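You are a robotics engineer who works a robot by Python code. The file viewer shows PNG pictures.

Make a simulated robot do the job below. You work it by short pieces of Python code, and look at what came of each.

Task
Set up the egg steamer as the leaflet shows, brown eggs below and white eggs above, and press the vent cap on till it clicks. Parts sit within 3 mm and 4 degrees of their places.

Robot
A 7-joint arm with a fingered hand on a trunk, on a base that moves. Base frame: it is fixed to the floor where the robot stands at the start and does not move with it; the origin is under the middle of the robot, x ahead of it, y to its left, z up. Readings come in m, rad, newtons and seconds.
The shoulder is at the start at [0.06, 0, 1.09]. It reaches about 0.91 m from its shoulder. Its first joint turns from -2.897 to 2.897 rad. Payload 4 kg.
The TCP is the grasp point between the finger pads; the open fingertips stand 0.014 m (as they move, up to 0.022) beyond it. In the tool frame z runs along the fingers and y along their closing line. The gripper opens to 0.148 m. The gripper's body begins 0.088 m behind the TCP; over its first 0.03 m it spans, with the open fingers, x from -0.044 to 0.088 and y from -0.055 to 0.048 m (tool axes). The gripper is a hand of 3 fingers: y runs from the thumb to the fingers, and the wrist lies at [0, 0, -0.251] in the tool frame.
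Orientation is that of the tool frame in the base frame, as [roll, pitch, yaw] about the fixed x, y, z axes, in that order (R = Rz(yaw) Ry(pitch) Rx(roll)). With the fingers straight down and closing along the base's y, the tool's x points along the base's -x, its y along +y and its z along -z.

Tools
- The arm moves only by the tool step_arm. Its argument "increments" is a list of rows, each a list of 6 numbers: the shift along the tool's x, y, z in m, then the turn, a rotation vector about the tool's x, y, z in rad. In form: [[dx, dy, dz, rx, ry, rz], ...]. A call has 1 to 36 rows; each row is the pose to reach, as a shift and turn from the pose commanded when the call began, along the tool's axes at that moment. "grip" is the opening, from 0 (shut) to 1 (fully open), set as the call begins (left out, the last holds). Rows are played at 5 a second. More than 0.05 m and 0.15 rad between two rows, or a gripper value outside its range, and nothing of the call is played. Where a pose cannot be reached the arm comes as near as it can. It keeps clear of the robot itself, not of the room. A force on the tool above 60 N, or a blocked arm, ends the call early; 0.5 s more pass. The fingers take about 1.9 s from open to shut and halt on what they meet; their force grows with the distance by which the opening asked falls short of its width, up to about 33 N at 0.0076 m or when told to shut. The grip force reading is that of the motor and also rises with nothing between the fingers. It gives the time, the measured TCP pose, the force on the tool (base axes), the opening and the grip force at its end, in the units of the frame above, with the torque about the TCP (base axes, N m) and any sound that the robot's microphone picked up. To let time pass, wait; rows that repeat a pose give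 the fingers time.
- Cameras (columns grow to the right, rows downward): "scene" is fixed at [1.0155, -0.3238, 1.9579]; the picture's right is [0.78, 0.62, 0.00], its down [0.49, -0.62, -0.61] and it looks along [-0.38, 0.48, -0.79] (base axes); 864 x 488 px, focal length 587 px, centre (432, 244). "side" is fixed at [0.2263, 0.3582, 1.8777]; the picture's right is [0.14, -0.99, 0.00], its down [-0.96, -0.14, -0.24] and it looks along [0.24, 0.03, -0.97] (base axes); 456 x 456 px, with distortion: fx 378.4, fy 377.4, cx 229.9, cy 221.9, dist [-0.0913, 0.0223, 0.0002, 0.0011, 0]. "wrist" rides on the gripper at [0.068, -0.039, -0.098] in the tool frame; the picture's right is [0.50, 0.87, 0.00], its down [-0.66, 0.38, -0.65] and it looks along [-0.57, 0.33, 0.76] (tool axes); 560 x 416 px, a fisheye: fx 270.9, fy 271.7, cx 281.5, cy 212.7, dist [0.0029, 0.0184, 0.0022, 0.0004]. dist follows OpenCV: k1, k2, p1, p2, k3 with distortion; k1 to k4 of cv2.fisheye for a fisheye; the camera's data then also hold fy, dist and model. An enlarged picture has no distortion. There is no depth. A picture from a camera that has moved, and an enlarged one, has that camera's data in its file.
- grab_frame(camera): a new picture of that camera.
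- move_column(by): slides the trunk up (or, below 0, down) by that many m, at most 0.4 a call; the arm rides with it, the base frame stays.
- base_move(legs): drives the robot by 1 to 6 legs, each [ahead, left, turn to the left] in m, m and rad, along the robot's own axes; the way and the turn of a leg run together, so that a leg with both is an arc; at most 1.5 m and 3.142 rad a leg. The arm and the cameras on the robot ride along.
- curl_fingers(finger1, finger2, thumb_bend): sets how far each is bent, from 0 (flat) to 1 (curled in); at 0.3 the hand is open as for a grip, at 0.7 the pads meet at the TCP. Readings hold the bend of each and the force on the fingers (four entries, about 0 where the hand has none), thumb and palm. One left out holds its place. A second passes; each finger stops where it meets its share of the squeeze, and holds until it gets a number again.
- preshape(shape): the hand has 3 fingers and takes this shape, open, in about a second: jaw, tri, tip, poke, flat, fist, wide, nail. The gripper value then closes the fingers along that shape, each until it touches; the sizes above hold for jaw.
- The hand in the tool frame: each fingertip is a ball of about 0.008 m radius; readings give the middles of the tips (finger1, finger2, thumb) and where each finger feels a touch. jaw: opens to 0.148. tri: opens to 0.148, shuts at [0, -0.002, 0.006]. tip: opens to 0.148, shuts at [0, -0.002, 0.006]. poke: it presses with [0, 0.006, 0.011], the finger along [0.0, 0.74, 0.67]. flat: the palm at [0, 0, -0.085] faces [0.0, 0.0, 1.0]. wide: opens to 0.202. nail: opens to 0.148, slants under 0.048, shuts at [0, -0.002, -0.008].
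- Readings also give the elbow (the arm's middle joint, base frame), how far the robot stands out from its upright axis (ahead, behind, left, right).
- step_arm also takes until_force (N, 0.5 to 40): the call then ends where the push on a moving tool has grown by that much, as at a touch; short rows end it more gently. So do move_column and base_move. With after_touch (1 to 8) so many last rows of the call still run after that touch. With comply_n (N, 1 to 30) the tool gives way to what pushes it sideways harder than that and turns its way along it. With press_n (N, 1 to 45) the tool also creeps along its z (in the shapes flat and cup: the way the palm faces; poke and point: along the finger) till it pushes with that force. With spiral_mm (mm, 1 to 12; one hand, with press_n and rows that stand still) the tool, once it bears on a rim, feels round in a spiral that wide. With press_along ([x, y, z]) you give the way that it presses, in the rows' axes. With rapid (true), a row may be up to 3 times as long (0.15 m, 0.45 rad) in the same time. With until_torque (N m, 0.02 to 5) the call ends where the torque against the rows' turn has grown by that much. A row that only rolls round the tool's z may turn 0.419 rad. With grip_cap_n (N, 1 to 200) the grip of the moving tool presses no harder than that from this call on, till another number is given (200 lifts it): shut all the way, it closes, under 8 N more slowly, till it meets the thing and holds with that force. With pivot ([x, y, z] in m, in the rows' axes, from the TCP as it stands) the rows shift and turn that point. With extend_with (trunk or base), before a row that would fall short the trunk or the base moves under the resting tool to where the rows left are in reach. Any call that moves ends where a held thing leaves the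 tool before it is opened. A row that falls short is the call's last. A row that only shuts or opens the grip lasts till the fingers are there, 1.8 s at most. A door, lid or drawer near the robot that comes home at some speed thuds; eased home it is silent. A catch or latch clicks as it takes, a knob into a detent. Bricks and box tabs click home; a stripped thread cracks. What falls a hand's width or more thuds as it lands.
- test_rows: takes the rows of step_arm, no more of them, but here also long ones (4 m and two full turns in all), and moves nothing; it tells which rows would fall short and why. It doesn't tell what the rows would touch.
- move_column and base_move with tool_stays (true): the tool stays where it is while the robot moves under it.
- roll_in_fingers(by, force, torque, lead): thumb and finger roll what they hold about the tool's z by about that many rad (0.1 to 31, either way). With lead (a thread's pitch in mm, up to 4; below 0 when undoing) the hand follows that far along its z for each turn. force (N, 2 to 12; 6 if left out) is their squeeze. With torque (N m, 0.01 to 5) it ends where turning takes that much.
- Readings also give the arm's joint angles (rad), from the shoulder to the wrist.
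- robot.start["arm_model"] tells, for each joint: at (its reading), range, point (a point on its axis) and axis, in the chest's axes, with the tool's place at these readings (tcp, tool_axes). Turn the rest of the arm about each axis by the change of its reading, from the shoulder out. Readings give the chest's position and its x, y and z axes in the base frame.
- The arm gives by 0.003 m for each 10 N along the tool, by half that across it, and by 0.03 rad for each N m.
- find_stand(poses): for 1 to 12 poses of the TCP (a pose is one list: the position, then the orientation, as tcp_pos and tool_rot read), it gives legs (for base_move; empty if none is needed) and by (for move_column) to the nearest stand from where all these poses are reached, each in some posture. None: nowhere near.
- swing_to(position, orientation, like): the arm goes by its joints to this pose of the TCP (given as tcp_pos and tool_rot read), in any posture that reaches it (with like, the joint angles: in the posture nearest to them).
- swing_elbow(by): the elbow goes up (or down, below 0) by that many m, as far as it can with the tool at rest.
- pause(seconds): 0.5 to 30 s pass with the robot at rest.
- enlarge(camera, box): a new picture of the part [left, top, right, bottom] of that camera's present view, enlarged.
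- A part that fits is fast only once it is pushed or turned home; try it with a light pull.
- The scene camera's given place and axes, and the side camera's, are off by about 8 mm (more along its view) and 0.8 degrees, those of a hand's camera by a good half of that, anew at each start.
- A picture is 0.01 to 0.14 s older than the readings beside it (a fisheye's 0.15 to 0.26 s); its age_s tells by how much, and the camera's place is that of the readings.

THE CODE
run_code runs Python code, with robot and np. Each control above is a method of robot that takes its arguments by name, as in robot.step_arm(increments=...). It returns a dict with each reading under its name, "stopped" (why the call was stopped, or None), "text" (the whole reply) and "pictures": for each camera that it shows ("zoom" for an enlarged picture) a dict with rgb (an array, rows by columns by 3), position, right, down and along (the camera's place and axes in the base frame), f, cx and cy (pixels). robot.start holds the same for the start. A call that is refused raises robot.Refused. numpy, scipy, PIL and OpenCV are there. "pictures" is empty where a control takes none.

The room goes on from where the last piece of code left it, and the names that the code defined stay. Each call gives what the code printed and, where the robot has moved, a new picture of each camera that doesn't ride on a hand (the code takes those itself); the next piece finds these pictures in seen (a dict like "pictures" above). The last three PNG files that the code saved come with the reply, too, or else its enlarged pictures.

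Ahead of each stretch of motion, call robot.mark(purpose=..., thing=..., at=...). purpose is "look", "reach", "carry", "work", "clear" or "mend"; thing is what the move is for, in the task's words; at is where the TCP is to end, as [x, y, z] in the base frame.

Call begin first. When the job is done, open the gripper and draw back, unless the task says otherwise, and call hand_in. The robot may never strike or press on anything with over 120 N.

Request:
begin()

```text
The code runs in /workdir/runs/start0.
t: 0.0
tcp_pos: [0.3936, 0.0412, 1.1295]
tool_rot: [-3.141, 0.0, 3.141]
wrist_force: [-0.5, 0.2, -0.5]
wrist_torque: [0.03, -0.03, 0.0]
opening: 0.1479
grasp_force: 0.1
shape: jaw
bend: [0.3, 0.3, 0.3]
finger forces: [0.0, 0.0, 0.0, 0.0, 0.0, 0.0]
fingertips: [[0.0713, 0.0413, 0.0062], [-0.0708, 0.0419, 0.0059], [0.0003, -0.0817, 0.0055]]
joint angles: [-0.068, -0.066, 0.052, 1.895, 0.003, 1.311, -1.452]
elbow: [0.0732, 0.0019, 1.4291]
trunk travel left (down, up): [-0.525, 0.065]
robot x, y, heading: [-0.0009, -0.0029, -0.004]
stands out: [0.476, 0.285, 0.342, 0.261]
chest position: [-0.0003, 0.0008, 1.0889]
chest axes: [[1.0, 0.0, 0.0], [0.0, 1.0, -0.0001], [0.0, 0.0001, 1.0]]
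at 0 s; pictures: scene, side
```

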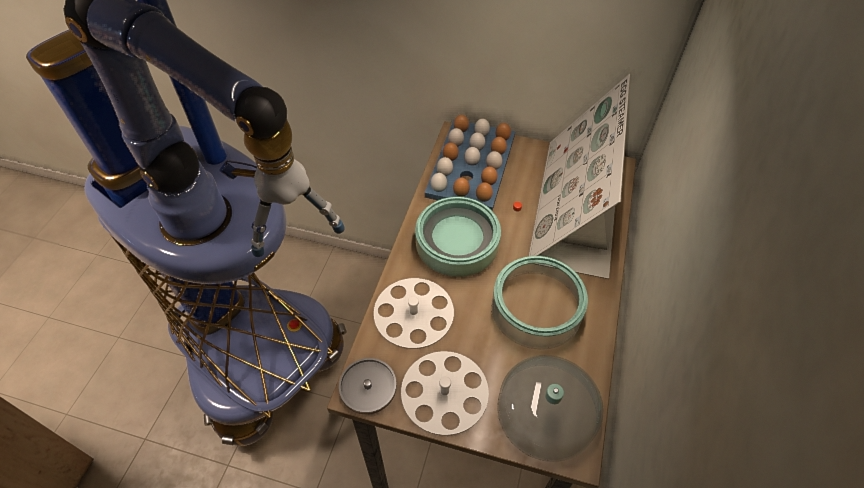

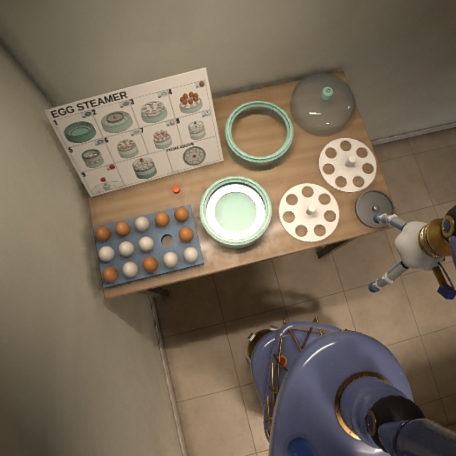

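```python
import os, json
from PIL import Image
print(robot.start.keys())
for k,v in robot.start['pictures'].items():
    print(k,{a:b for a,b in v.items() if a!='rgb'})
print(robot.start['arm_model'])
def save(p,name,scale=1):
    im=Image.fromarray(p['rgb'] if isinstance(p,dict) else p)
    if scale!=1: im=im.resize((int(im.width*scale),int(im.height*scale)),Image.LANCZOS)
    im.save(name); return name
z=robot.enlarge(camera='side',box=[40,60,230,200])
print(z['text'])
p=z['pictures']['zoom']; print(p['rgb'].shape,{a:b for a,b in p.items() if a!='rgb'})
save(p,'z1.png')
```

```text
dict_keys(['stopped', 'text', 't', 'tcp_pos', 'tool_rot', 'wrist_force', 'wrist_torque', 'opening', 'grasp_force', 'shape', 'bend', 'finger forces', 'fingertips', 'joint angles', 'elbow', 'trunk travel left (down, up)', 'robot x, y, heading', 'stands out', 'chest position', 'chest axes', 'pictures', 'arm_model'])
scene {'position': array([ 1.0155, -0.3238,  1.9579]), 'right': array([0.7842, 0.6206, 0.    ]), 'down': array([ 0.4925, -0.6223, -0.6084]), 'along': array([-0.3776,  0.4771, -0.7936]), 'f': 586.7, 'cx': 432.0, 'cy': 244.0, 'age_s': 0.043}
wrist {'position': array([0.3269, 0.0017, 1.2292]), 'right': array([-5.007e-01,  8.656e-01,  8.000e-04]), 'down': array([0.6551, 0.3783, 0.654 ]), 'along': array([ 0.5658,  0.328 , -0.7566]), 'f': 270.9, 'cx': 281.5, 'cy': 212.7, 'fy': 271.7, 'dist': array([0.0029, 0.0184, 0.0022, 0.0004]), 'model': 'fisheye', 'age_s': 0.228}
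side {'position': array([0.2263, 0.3582, 1.8777]), 'right': array([ 0.1436, -0.9896,  0.    ]), 'down': array([-0.9607, -0.1394, -0.2402]), 'along': array([ 0.2377,  0.0345, -0.9707]), 'f': 378.4, 'cx': 229.9, 'cy': 221.9, 'fy': 377.4, 'dist': array([-0.0913,  0.0223,  0.0002,  0.0011,  0.    ]), 'model': 'radial', 'age_s': 0.026}
{'at': [-0.0672, -0.0658, 0.05288, 1.89578, 0.00349, 1.31144, -1.45176], 'range': [[-2.86234, 2.86234], [-1.46608, 2.05949], [-2.56563, 2.56563], [0.03491, 2.56563], [-2.86234, 2.86234], [-2.00713, 2.00713], [-3.00197, 3.00197]], 'point': [[0.06, -0.0001, -0.1617], [0.06, -0.0001, 0.0002], [0.0534, -0.0005, 0.101], [0.0741, 0.0028, 0.3385], [0.1827, 0.0159, 0.3472], [0.3937, 0.0411, 0.2908], [0.3937, 0.0411, 0.2208]], 'axis': [[0.0, 0.0001, -1.0], [-0.0671, 0.9977, 0.0001], [-0.0656, -0.0045, 0.9978], [-0.1197, 0.9928, -0.0034], [0.9597, 0.1148, -0.2564], [-0.1188, 0.9929, 0.0], [0.0001, 0.0, -1.0]], 'slides': [False, False, False, False, False, False, False], 'tcp': [0.3938, 0.0411, 0.0402], 'tool_axes': [[-1.0, 0.0, -0.0001], [0.0, 1.0, 0.0], [0.0001, 0.0, -1.0]]}
2.30 times; it has an f, cx and cy of its own
(456, 456, 3) {'position': array([0.2263, 0.3582, 1.8777]), 'right': array([ 0.1436, -0.9896,  0.    ]), 'down': array([-0.9607, -0.1394, -0.2402]), 'along': array([ 0.2377,  0.0345, -0.9707]), 'f': 871.6, 'cx': 455.7, 'cy': 447.8, 'age_s': 0.026}
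at 0 s; pictures: z1.png
```

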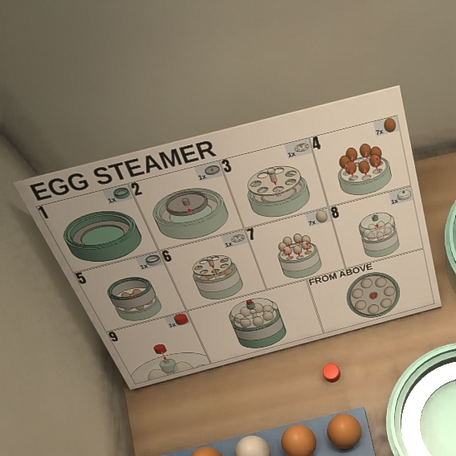

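```python
def zoom(cam,box,name=None,scale=2):
    z=robot.enlarge(camera=cam,box=list(map(int,box)))
    p=z['pictures']['zoom']
    if name: save(p,name,scale)
    return p
zoom('side',[58,95,134,171],'z1.png')
zoom('side',[130,80,206,156],'z2.png')
zoom('side',[80,135,156,211],'z3.png');
```

```text
at 0 s; pictures: z1.png, z2.png, z3.png
```

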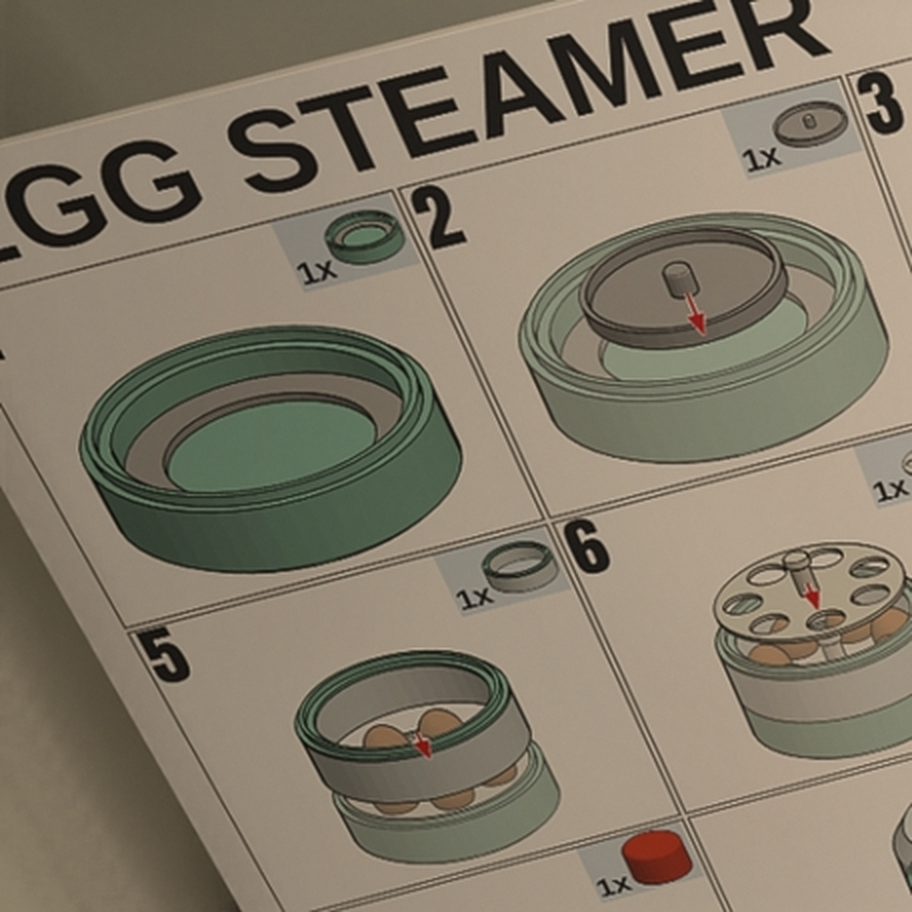

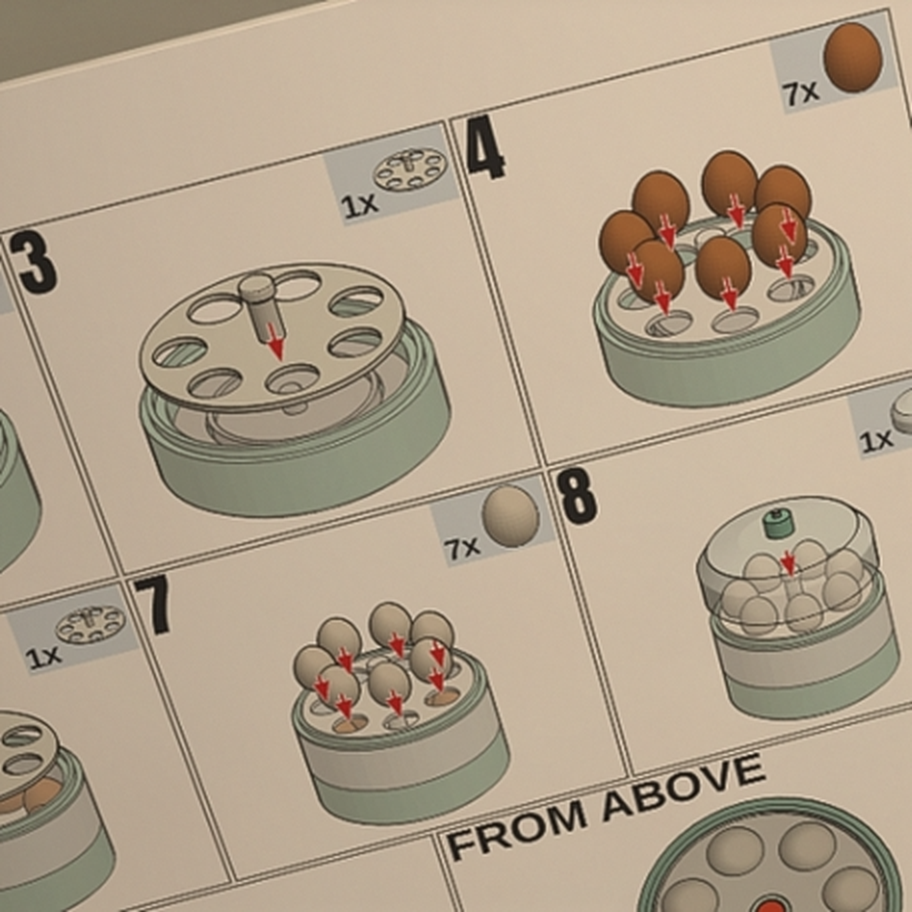

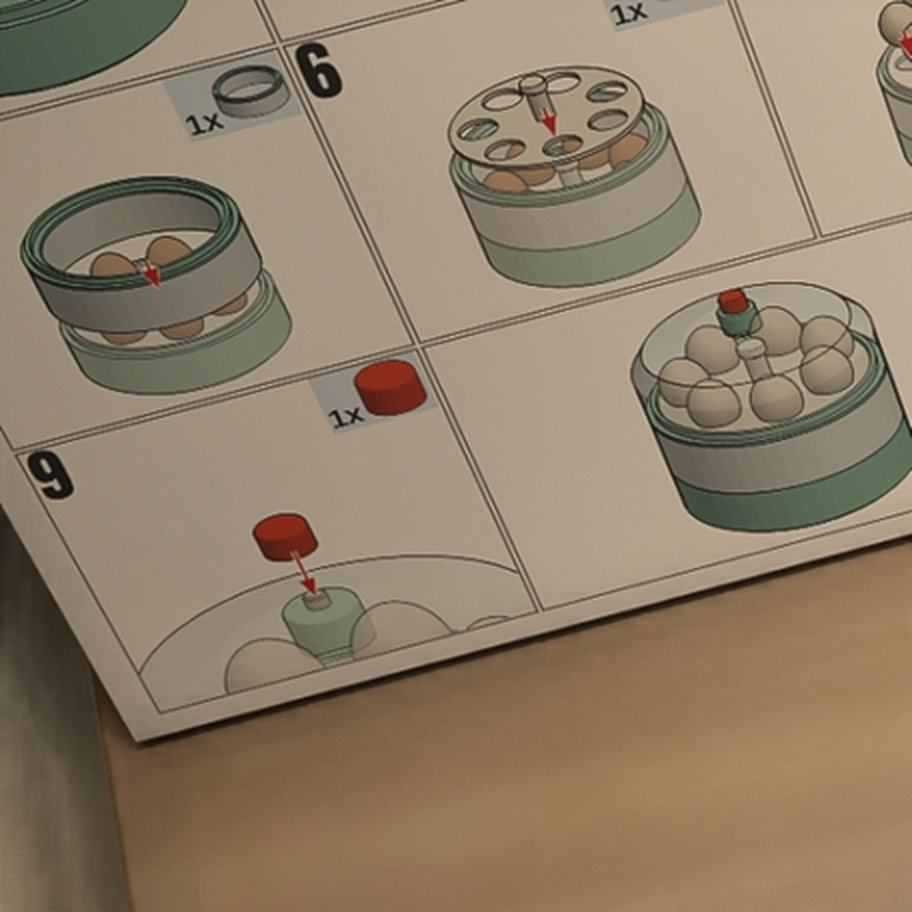

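```python
zoom('side',[145,120,221,196],'z1.png')
zoom('scene',[400,100,600,290],'z2.png',1.5)
zoom('scene',[320,240,620,470],'z3.png',1.5);
```

```text
at 0 s; pictures: z1.png, z2.png, z3.png
```

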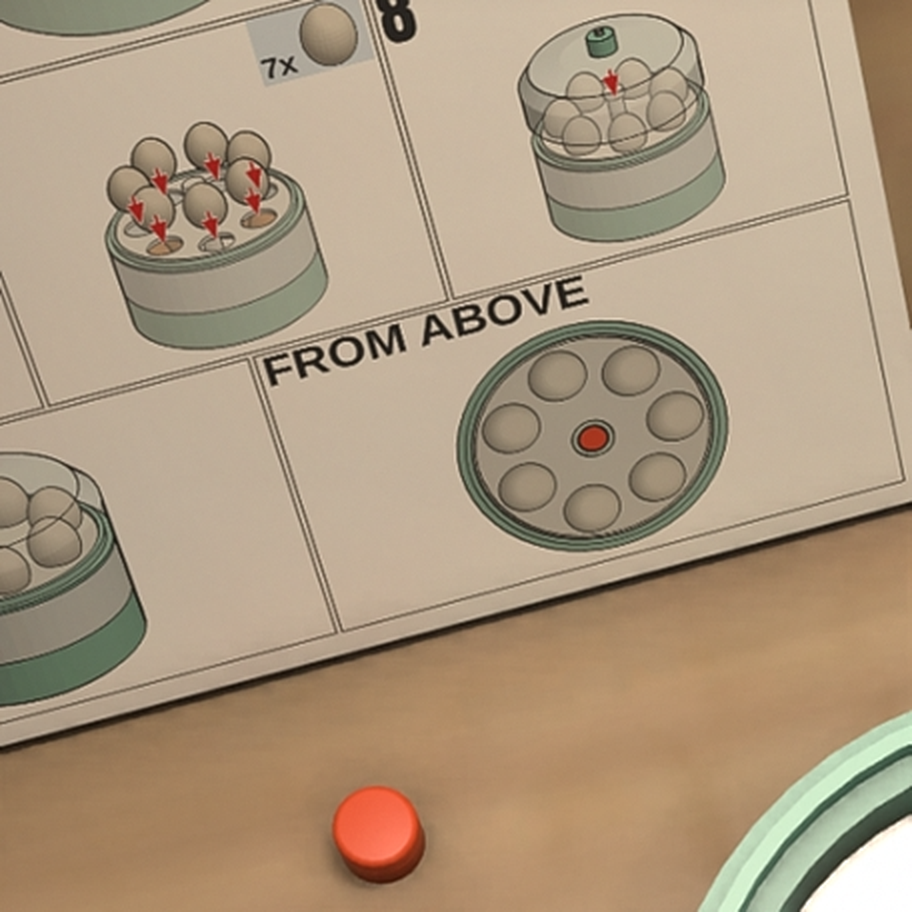

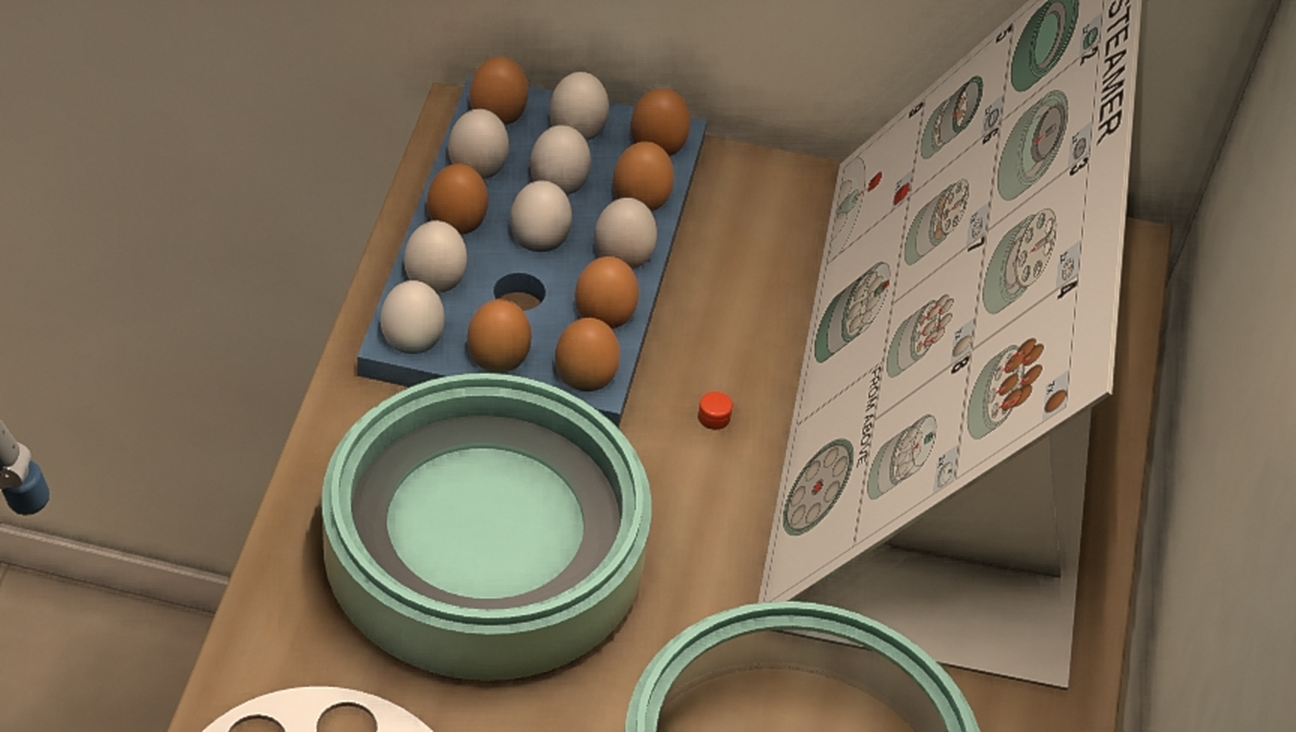

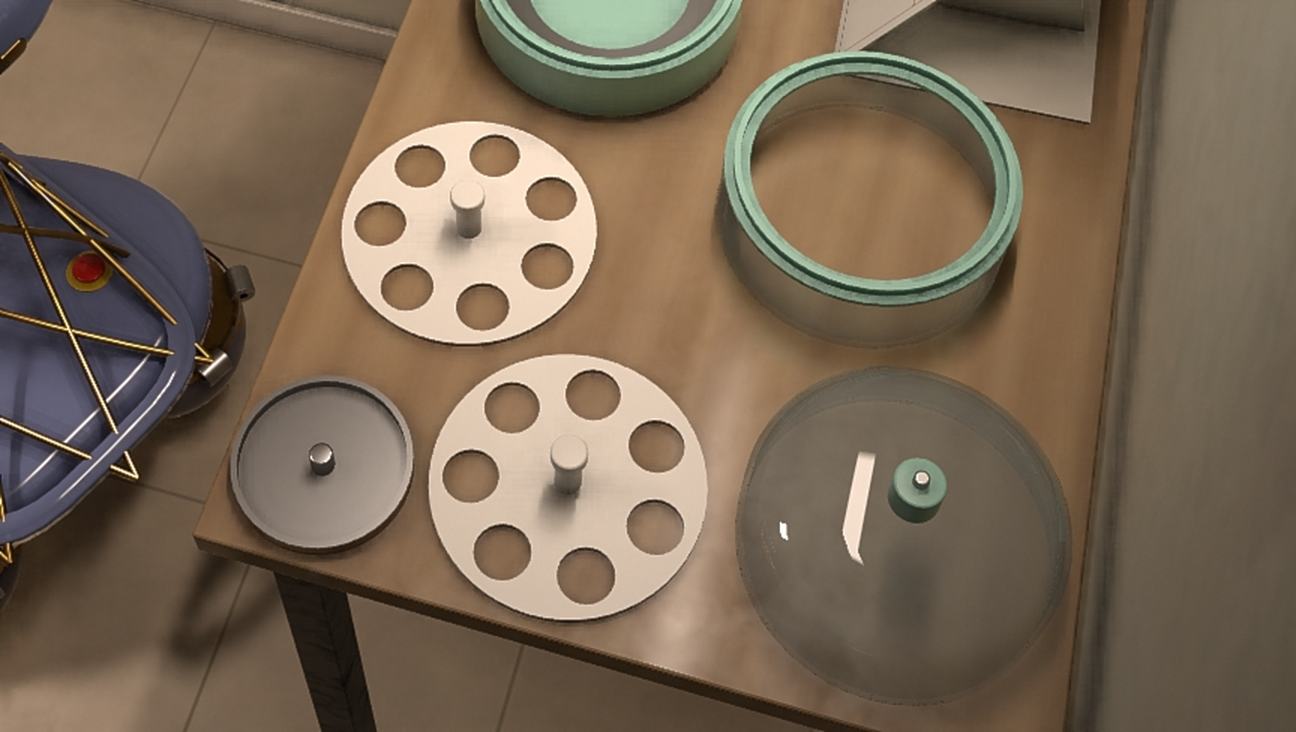

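```python
import cv2
from scipy.spatial.transform import Rotation as Rot
from scipy.optimize import least_squares
w=robot.grab_frame(camera='wrist'); save(w['pictures']['wrist'],'z1.png',2)
zoom('side',[190,160,350,260],'z2.png',2.5)
zoom('side',[280,60,410,240],'z3.png',2.5);
```

```text
at 0 s; pictures: z1.png, z2.png, z3.png
```

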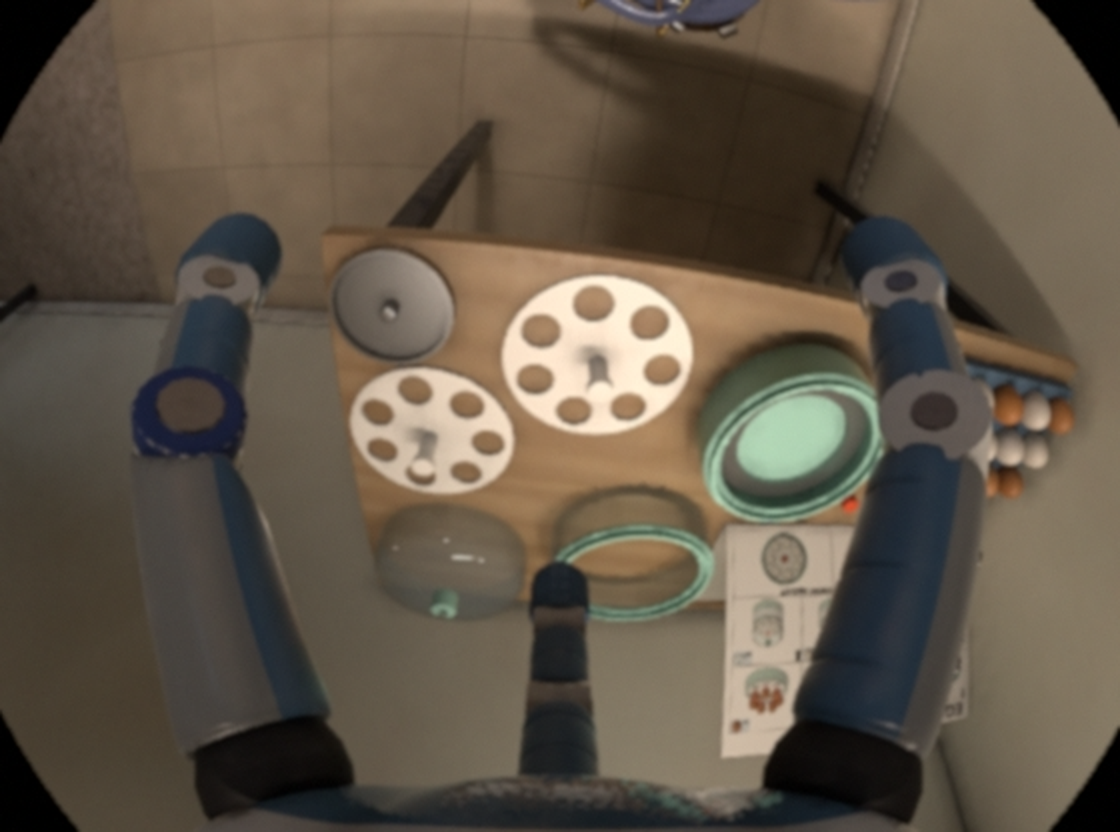

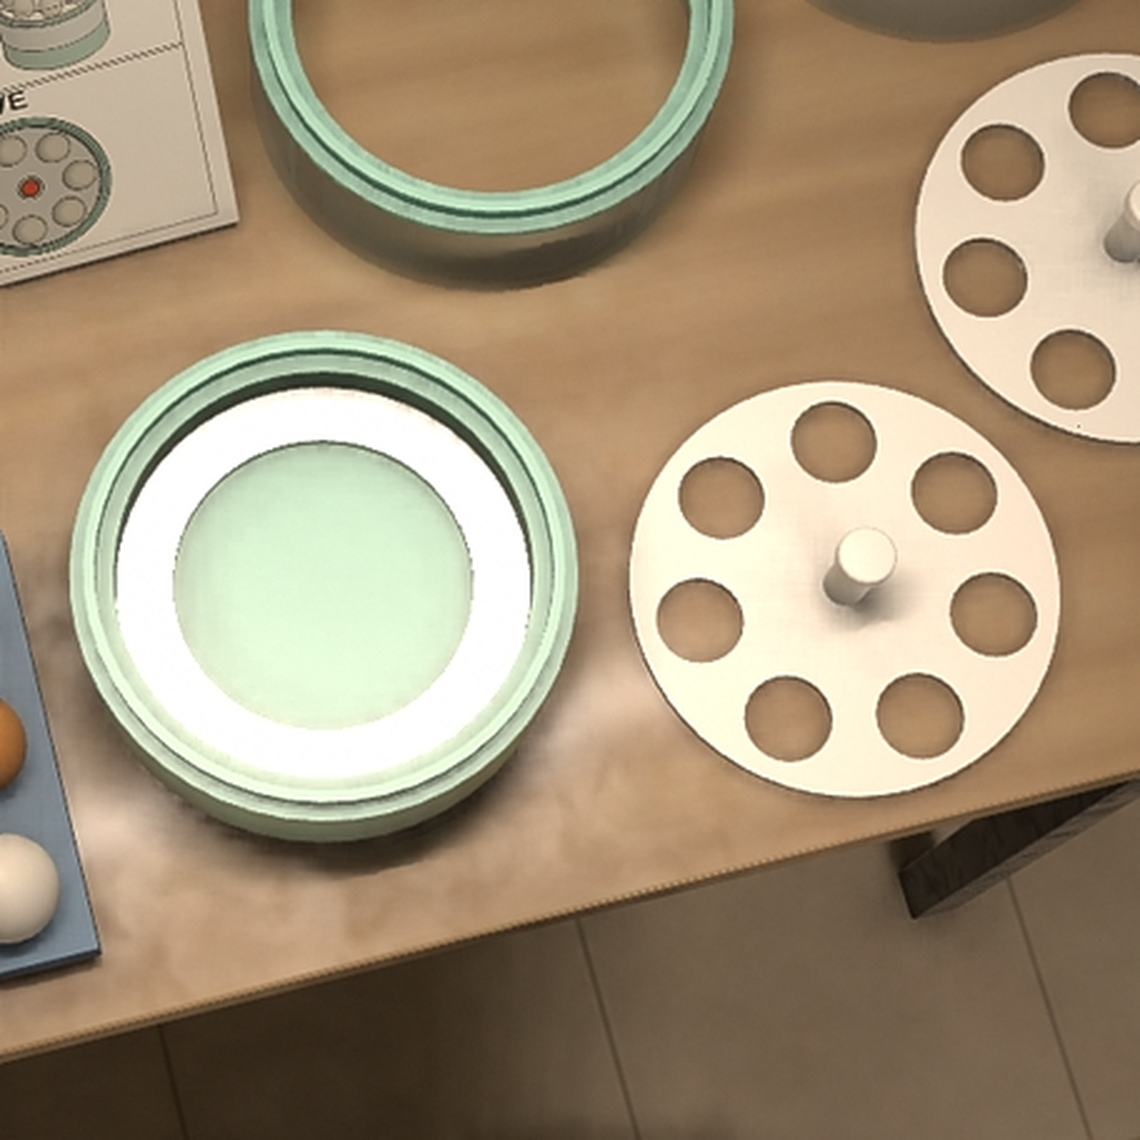

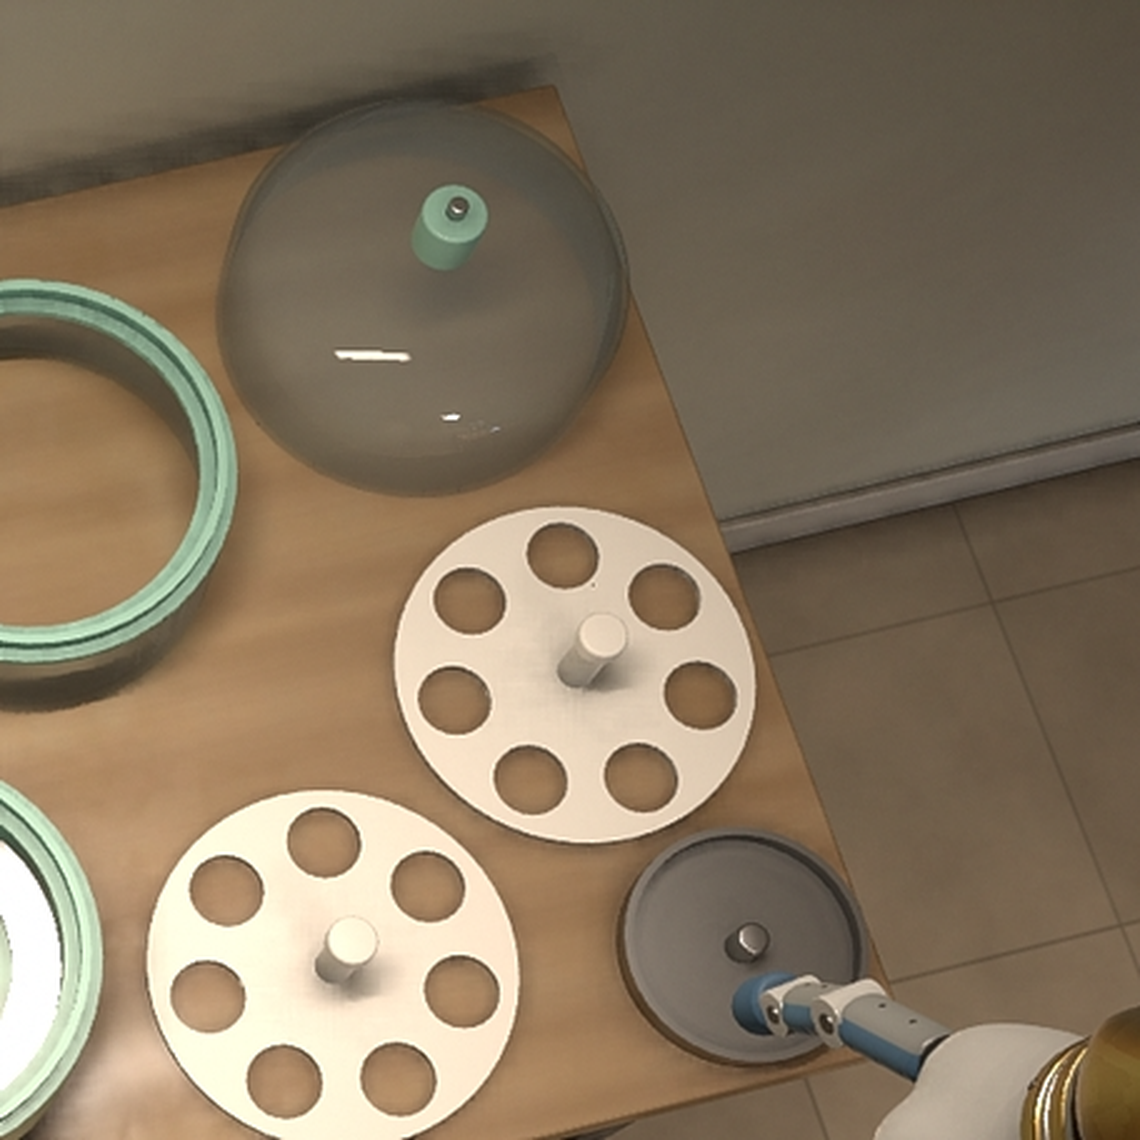

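```python
lib = r'''
import numpy as np, cv2
from PIL import Image
from scipy.spatial.transform import Rotation as Rot
from scipy.optimize import least_squares
def Rcam(p):
    R=np.array([p['right'],p['down'],p['along']],float).T
    U,_,Vt=np.linalg.svd(R); return U@Vt
def norm_xy(p,uv):
    uv=np.atleast_2d(np.array(uv,float))
    fy=p.get('fy',p['f'])
    K=np.array([[p['f'],0,p['cx']],[0,fy,p['cy']],[0,0,1.]])
    m=p.get('model')
    if m=='fisheye':
        return cv2.fisheye.undistortPoints(uv.reshape(-1,1,2),K,np.array(p['dist'],float)).reshape(-1,2)
    if m=='radial':
        return cv2.undistortPoints(uv.reshape(-1,1,2),K,np.array(p['dist'],float)).reshape(-1,2)
    return np.c_[(uv[:,0]-p['cx'])/p['f'],(uv[:,1]-p['cy'])/fy]
def pix(p,xy):
    xy=np.atleast_2d(xy); fy=p.get('fy',p['f'])
    K=np.array([[p['f'],0,p['cx']],[0,fy,p['cy']],[0,0,1.]])
    m=p.get('model')
    if m=='fisheye':
        return cv2.fisheye.distortPoints(xy.reshape(-1,1,2).astype(float),K,np.array(p['dist'],float)).reshape(-1,2)
    if m=='radial':
        return cv2.projectPoints(np.c_[xy,np.ones(len(xy))],np.zeros(3),np.zeros(3),K,np.array(p['dist'],float))[0].reshape(-1,2)
    return np.c_[xy[:,0]*p['f']+p['cx'],xy[:,1]*fy+p['cy']]
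'''
open('lib.py','w').write(lib); exec(lib)
CORR={'scene':np.zeros(6),'side':np.zeros(6),'wrist':np.zeros(6)}
def campose(p,corr=None):
    c=(corr or CORR)[p['cam']]
    R=Rcam(p)
    return np.array(p['position'])+R@c[:3], R@Rot.from_rotvec(c[3:]).as_matrix()
def rays(p,uv,corr=None):
    o,R=campose(p,corr); xy=norm_xy(p,uv); d=np.c_[xy,np.ones(len(xy))]@R.T
    return o,d/np.linalg.norm(d,axis=1)[:,None]
def proj(p,X,corr=None):
    o,R=campose(p,corr); Y=(np.atleast_2d(X)-o)@R
    return pix(p,Y[:,:2]/Y[:,2:3])
def onz(p,uv,z,corr=None):
    o,d=rays(p,uv,corr); return o+d*((z-o[2])/d[:,2])[:,None]
def tri(obs,corr=None):
    A=np.zeros((3,3));b=np.zeros(3);L=[]
    for p,uv in obs:
        o,d=rays(p,uv,corr);d=d[0];M=np.eye(3)-np.outer(d,d);A+=M;b+=M@o;L.append((o,M))
    X=np.linalg.solve(A,b);return X,[np.linalg.norm(M@(X-o)) for o,M in L]
def zoom(cam,box,name=None,scale=2):
    z=robot.enlarge(camera=cam,box=[int(round(b)) for b in box])
    p=z['pictures']['zoom'];p['cam']=cam
    if name: save(p,name,scale)
    return p
def grab(cam,name=None,scale=2):
    p=robot.grab_frame(camera=cam)['pictures'][cam];p['cam']=cam
    if name: save(p,name,scale)
    return p
P0={k:dict(v,cam=k) for k,v in robot.start['pictures'].items()}
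pts={'dishknob':[(367,383),(376,208),(195,156)],
'trayAknob':[(413,303),(313,209),(299,190)],
'trayBknob':[(446,383),(352,161),(211,234)],
'lidtop':[(555,391),(328,91),(221,305)],
'cap':[(517,204),(176,188),(425,253)],
'corner':[(329,409),None,(163,117)]}
for k,v in pts.items():
    obs=[(P0[c],uv) for c,uv in zip(['scene','side','wrist'],v) if uv]
    X,e=tri(obs);print(k,X.round(4),np.round(e,4))
```

```text
dishknob [ 0.5911 -0.0162  0.8271] [0.0087 0.0066 0.0024]
trayAknob [0.5534 0.1736 0.8502] [0.0138 0.0077 0.0068]
trayBknob [0.7228 0.072  0.8546] [0.0122 0.0124 0.004 ]
lidtop [0.9103 0.1692 0.9003] [0.0116 0.0085 0.0036]
cap [0.5672 0.5757 0.8246] [0.015  0.0088 0.0072]
corner [ 0.562  -0.0967  0.8017] [0.0048 0.0048]
at 0 s; pictures: none, as the robot has not moved
```

```python
def zoom_at(cam,X,half,name=None,scale=1.5,base=None):
    # half: half size in m around X
    p=base or (P0[cam] if cam!='wrist' else grab('wrist'))
    uv=proj(p,np.array(X))[0]; o,R=campose(p); d=np.linalg.norm(np.array(X)-o)
    h=half/d*p['f']
    H,W=p['rgb'].shape[:2]
    box=[max(0,uv[0]-h),max(0,uv[1]-h),min(W,uv[0]+h),min(H,uv[1]+h)]
    return zoom(cam,box,name,scale)
guess={'dish':[0.591,-0.016,0.81],'trayA':[0.553,0.174,0.81],'trayB':[0.723,0.072,0.81],'lid':[0.91,0.169,0.85],'cap':[0.567,0.576,0.81]}
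for k,uvs,uvd in [('base',(458,230),(236,210)),('ring',(540,295),(259,131)),('eggs',(470,158),(148,245))]:
    X,e=tri([(P0['scene'],uvs),(P0['side'],uvd)]);print(k,X,e);guess[k]=X
Z={}
for k,h in [('dish',0.085),('trayA',0.115),('trayB',0.115),('lid',0.14),('cap',0.04),('base',0.135),('ring',0.135),('eggs',0.2)]:
    for c in ['scene','side','wrist']:
        try: Z[k,c]=zoom_at(c,guess[k],h)
        except Exception as ex: print(k,c,ex)
def montage(ps,name,scale=1):
    ims=[p['rgb'] if isinstance(p,dict) else p for p in ps]
    H=max(i.shape[0] for i in ims)
    out=np.hstack([np.pad(i,((0,H-i.shape[0]),(0,0),(0,0))) for i in ims]);save(out,name,scale)
montage([Z['dish',c] for c in ['scene','side','wrist']],'z1.png')
montage([Z['trayA',c] for c in ['scene','side','wrist']],'z2.png')
montage([Z['base',c] for c in ['scene','side','wrist']],'z3.png')
for k in Z: print(k,Z[k]['rgb'].shape,Z[k]['f'],Z[k]['cx'],Z[k]['cy'],Z[k]['along'])
```

```text
base [0.51579883 0.3901235  0.87306347] [np.float64(0.010765652229025948), np.float64(0.010765652229025842)]
ring [0.76546535 0.35648391 0.87114037] [np.float64(0.010224144159343824), np.float64(0.01022414415934371)]
eggs [0.38641526 0.61699073 0.85648738] [np.float64(0.011056156554804644), np.float64(0.011056156554804535)]
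('dish', 'scene') (488, 864, 3) 3624.2 855.1 -642.4 [-0.3776  0.4771 -0.7936]
('dish', 'side') (456, 456, 3) 3074.0 -942.4 343.3 [ 0.2377  0.0345 -0.9707]
('dish', 'wrist') (560, 560, 3) 1359.3 743.9 619.9 [ 0.5658  0.328  -0.7566]
('trayA', 'scene') (488, 864, 3) 2834.8 545.5 -101.5 [-0.3776  0.4771 -0.7936]
('trayA', 'side') (456, 456, 3) 2210.2 -228.3 289.4 [ 0.2377  0.0345 -0.9707]
('trayA', 'wrist') (560, 560, 3) 1157.2 190.3 434.1 [ 0.5658  0.328  -0.7566]
('trayB', 'scene') (488, 864, 3) 2651.0 395.9 -429.3 [-0.3776  0.4771 -0.7936]
('trayB', 'side') (456, 456, 3) 2312.8 -491.4 595.1 [ 0.2377  0.0345 -0.9707]
('trayB', 'wrist') (560, 560, 3) 1294.3 614.6 249.0 [ 0.5658  0.328  -0.7566]
('lid', 'scene') (488, 864, 3) 2120.8 21.7 -336.2 [-0.3776  0.4771 -0.7936]
('lid', 'side') (456, 456, 3) 1927.3 -253.9 871.2 [ 0.2377  0.0345 -0.9707]
('lid', 'wrist') (560, 560, 3) 1215.1 574.7 -104.8 [ 0.5658  0.328  -0.7566]
('cap', 'scene') (488, 864, 3) 9387.3 -856.0 756.0 [-0.3776  0.4771 -0.7936]
('cap', 'side') (456, 456, 3) 5472.6 1039.7 721.2 [ 0.2377  0.0345 -0.9707]
('cap', 'wrist') (560, 560, 3) 2089.1 -950.2 -50.8 [ 0.5658  0.328  -0.7566]
('base', 'scene') (488, 864, 3) 2511.5 337.8 299.6 [-0.3776  0.4771 -0.7936]
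('base', 'side') (456, 456, 3) 1750.2 211.3 297.3 [ 0.2377  0.0345 -0.9707]
('base', 'wrist') (560, 560, 3) 874.9 -182.1 202.7 [ 0.5658  0.328  -0.7566]
('ring', 'scene') (488, 864, 3) 2366.2 14.6 32.3 [-0.3776  0.4771 -0.7936]
('ring', 'side') (456, 456, 3) 1889.8 90.9 701.0 [ 0.2377  0.0345 -0.9707]
('ring', 'wrist') (560, 560, 3) 1196.8 98.3 -98.7 [ 0.5658  0.328  -0.7566]
('eggs', 'scene') (488, 864, 3) 1921.6 320.6 520.8 [-0.3776  0.4771 -0.7936]
('eggs', 'side') (456, 456, 3) 1186.8 499.7 163.0 [ 0.2377  0.0345 -0.9707]
('eggs', 'wrist') (560, 560, 3) 506.1 -276.3 242.2 [ 0.5658  0.328  -0.7566]
at 0 s; pictures: z1.png, z2.png, z3.png
```

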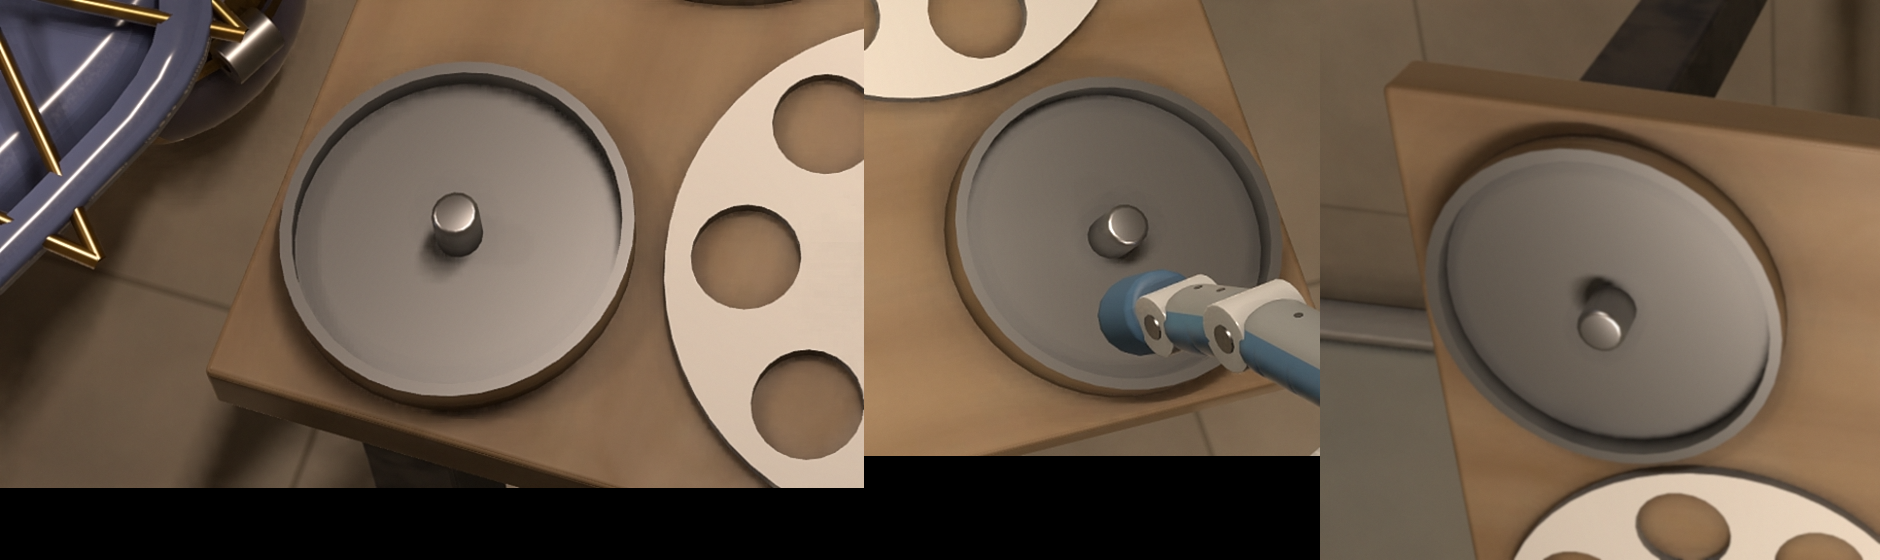

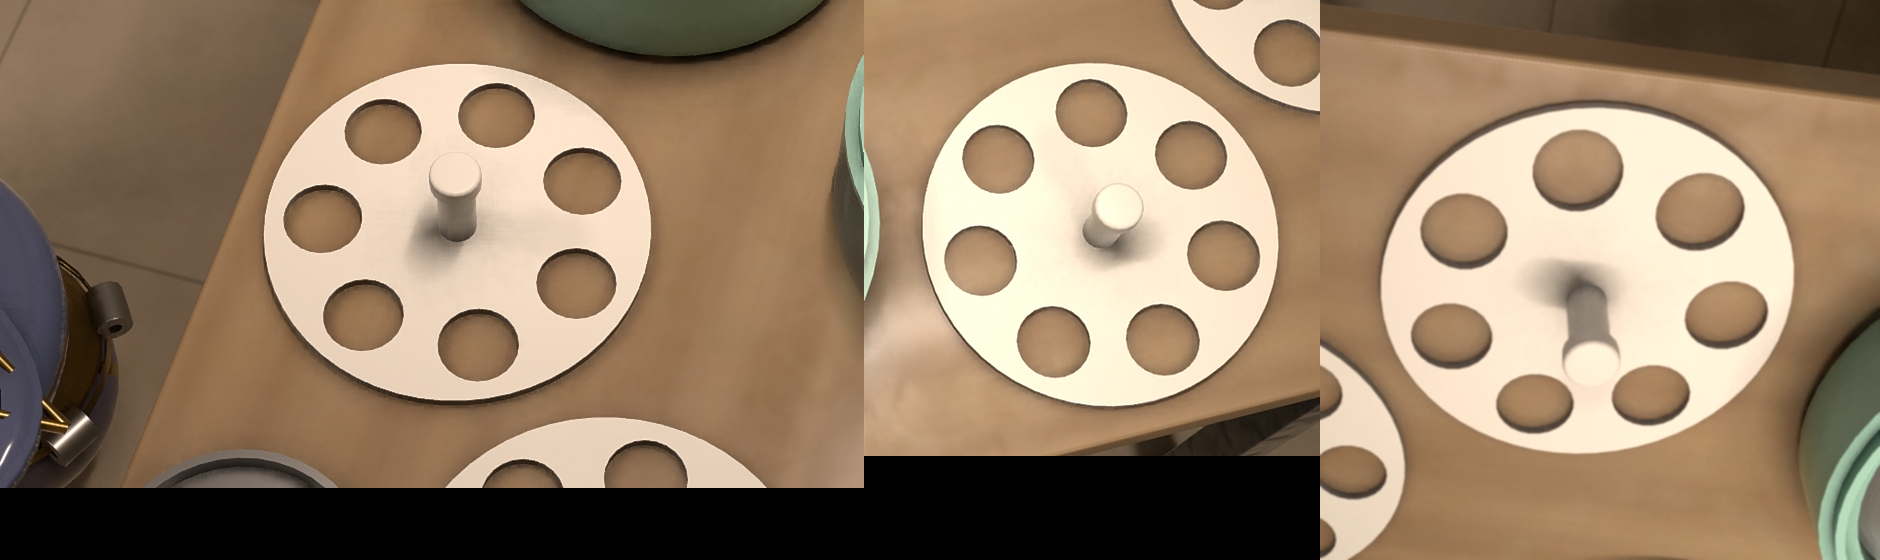

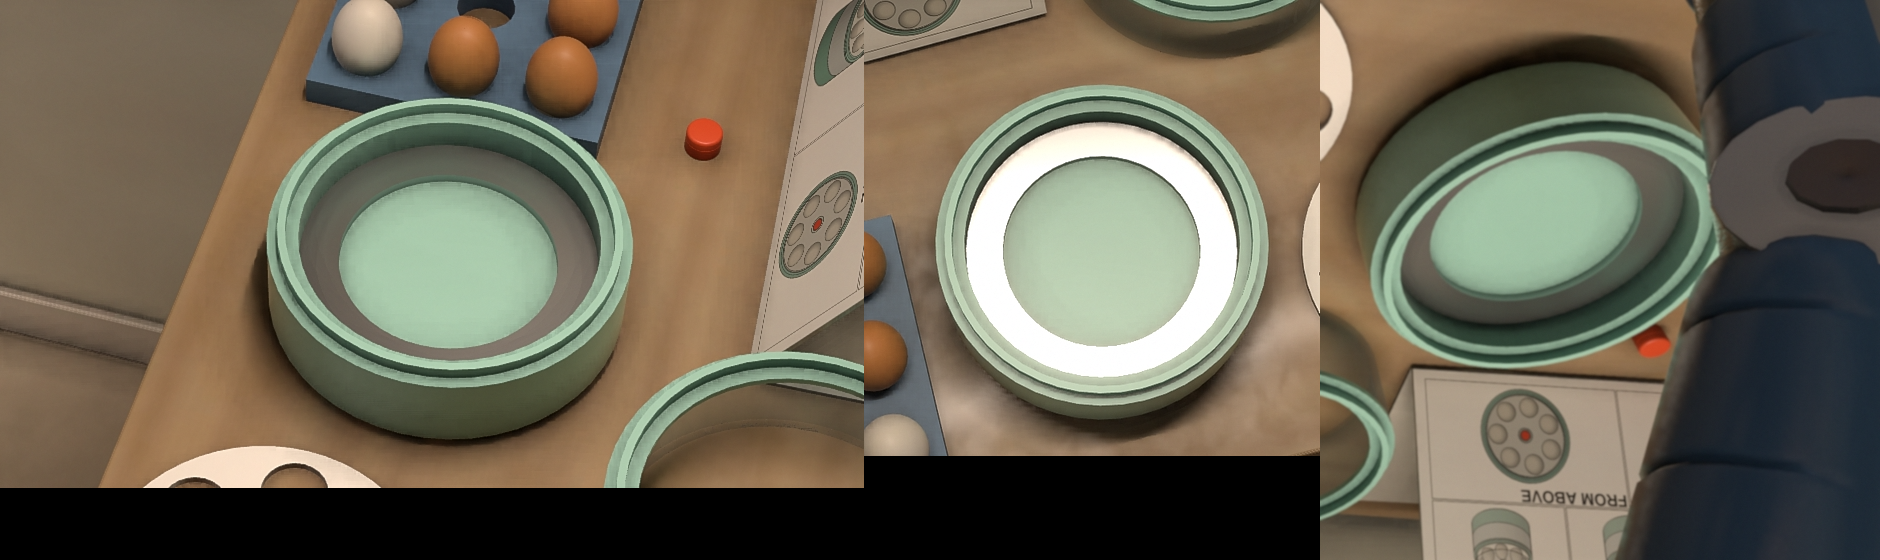

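```python
montage([Z['trayB',c] for c in ['scene','side','wrist']],'z1.png')
montage([Z['ring',c] for c in ['scene','side','wrist']],'z2.png')
montage([Z['lid',c] for c in ['scene','side','wrist']],'z3.png')
```

```text
at 0 s; pictures: z1.png, z2.png, z3.png
```

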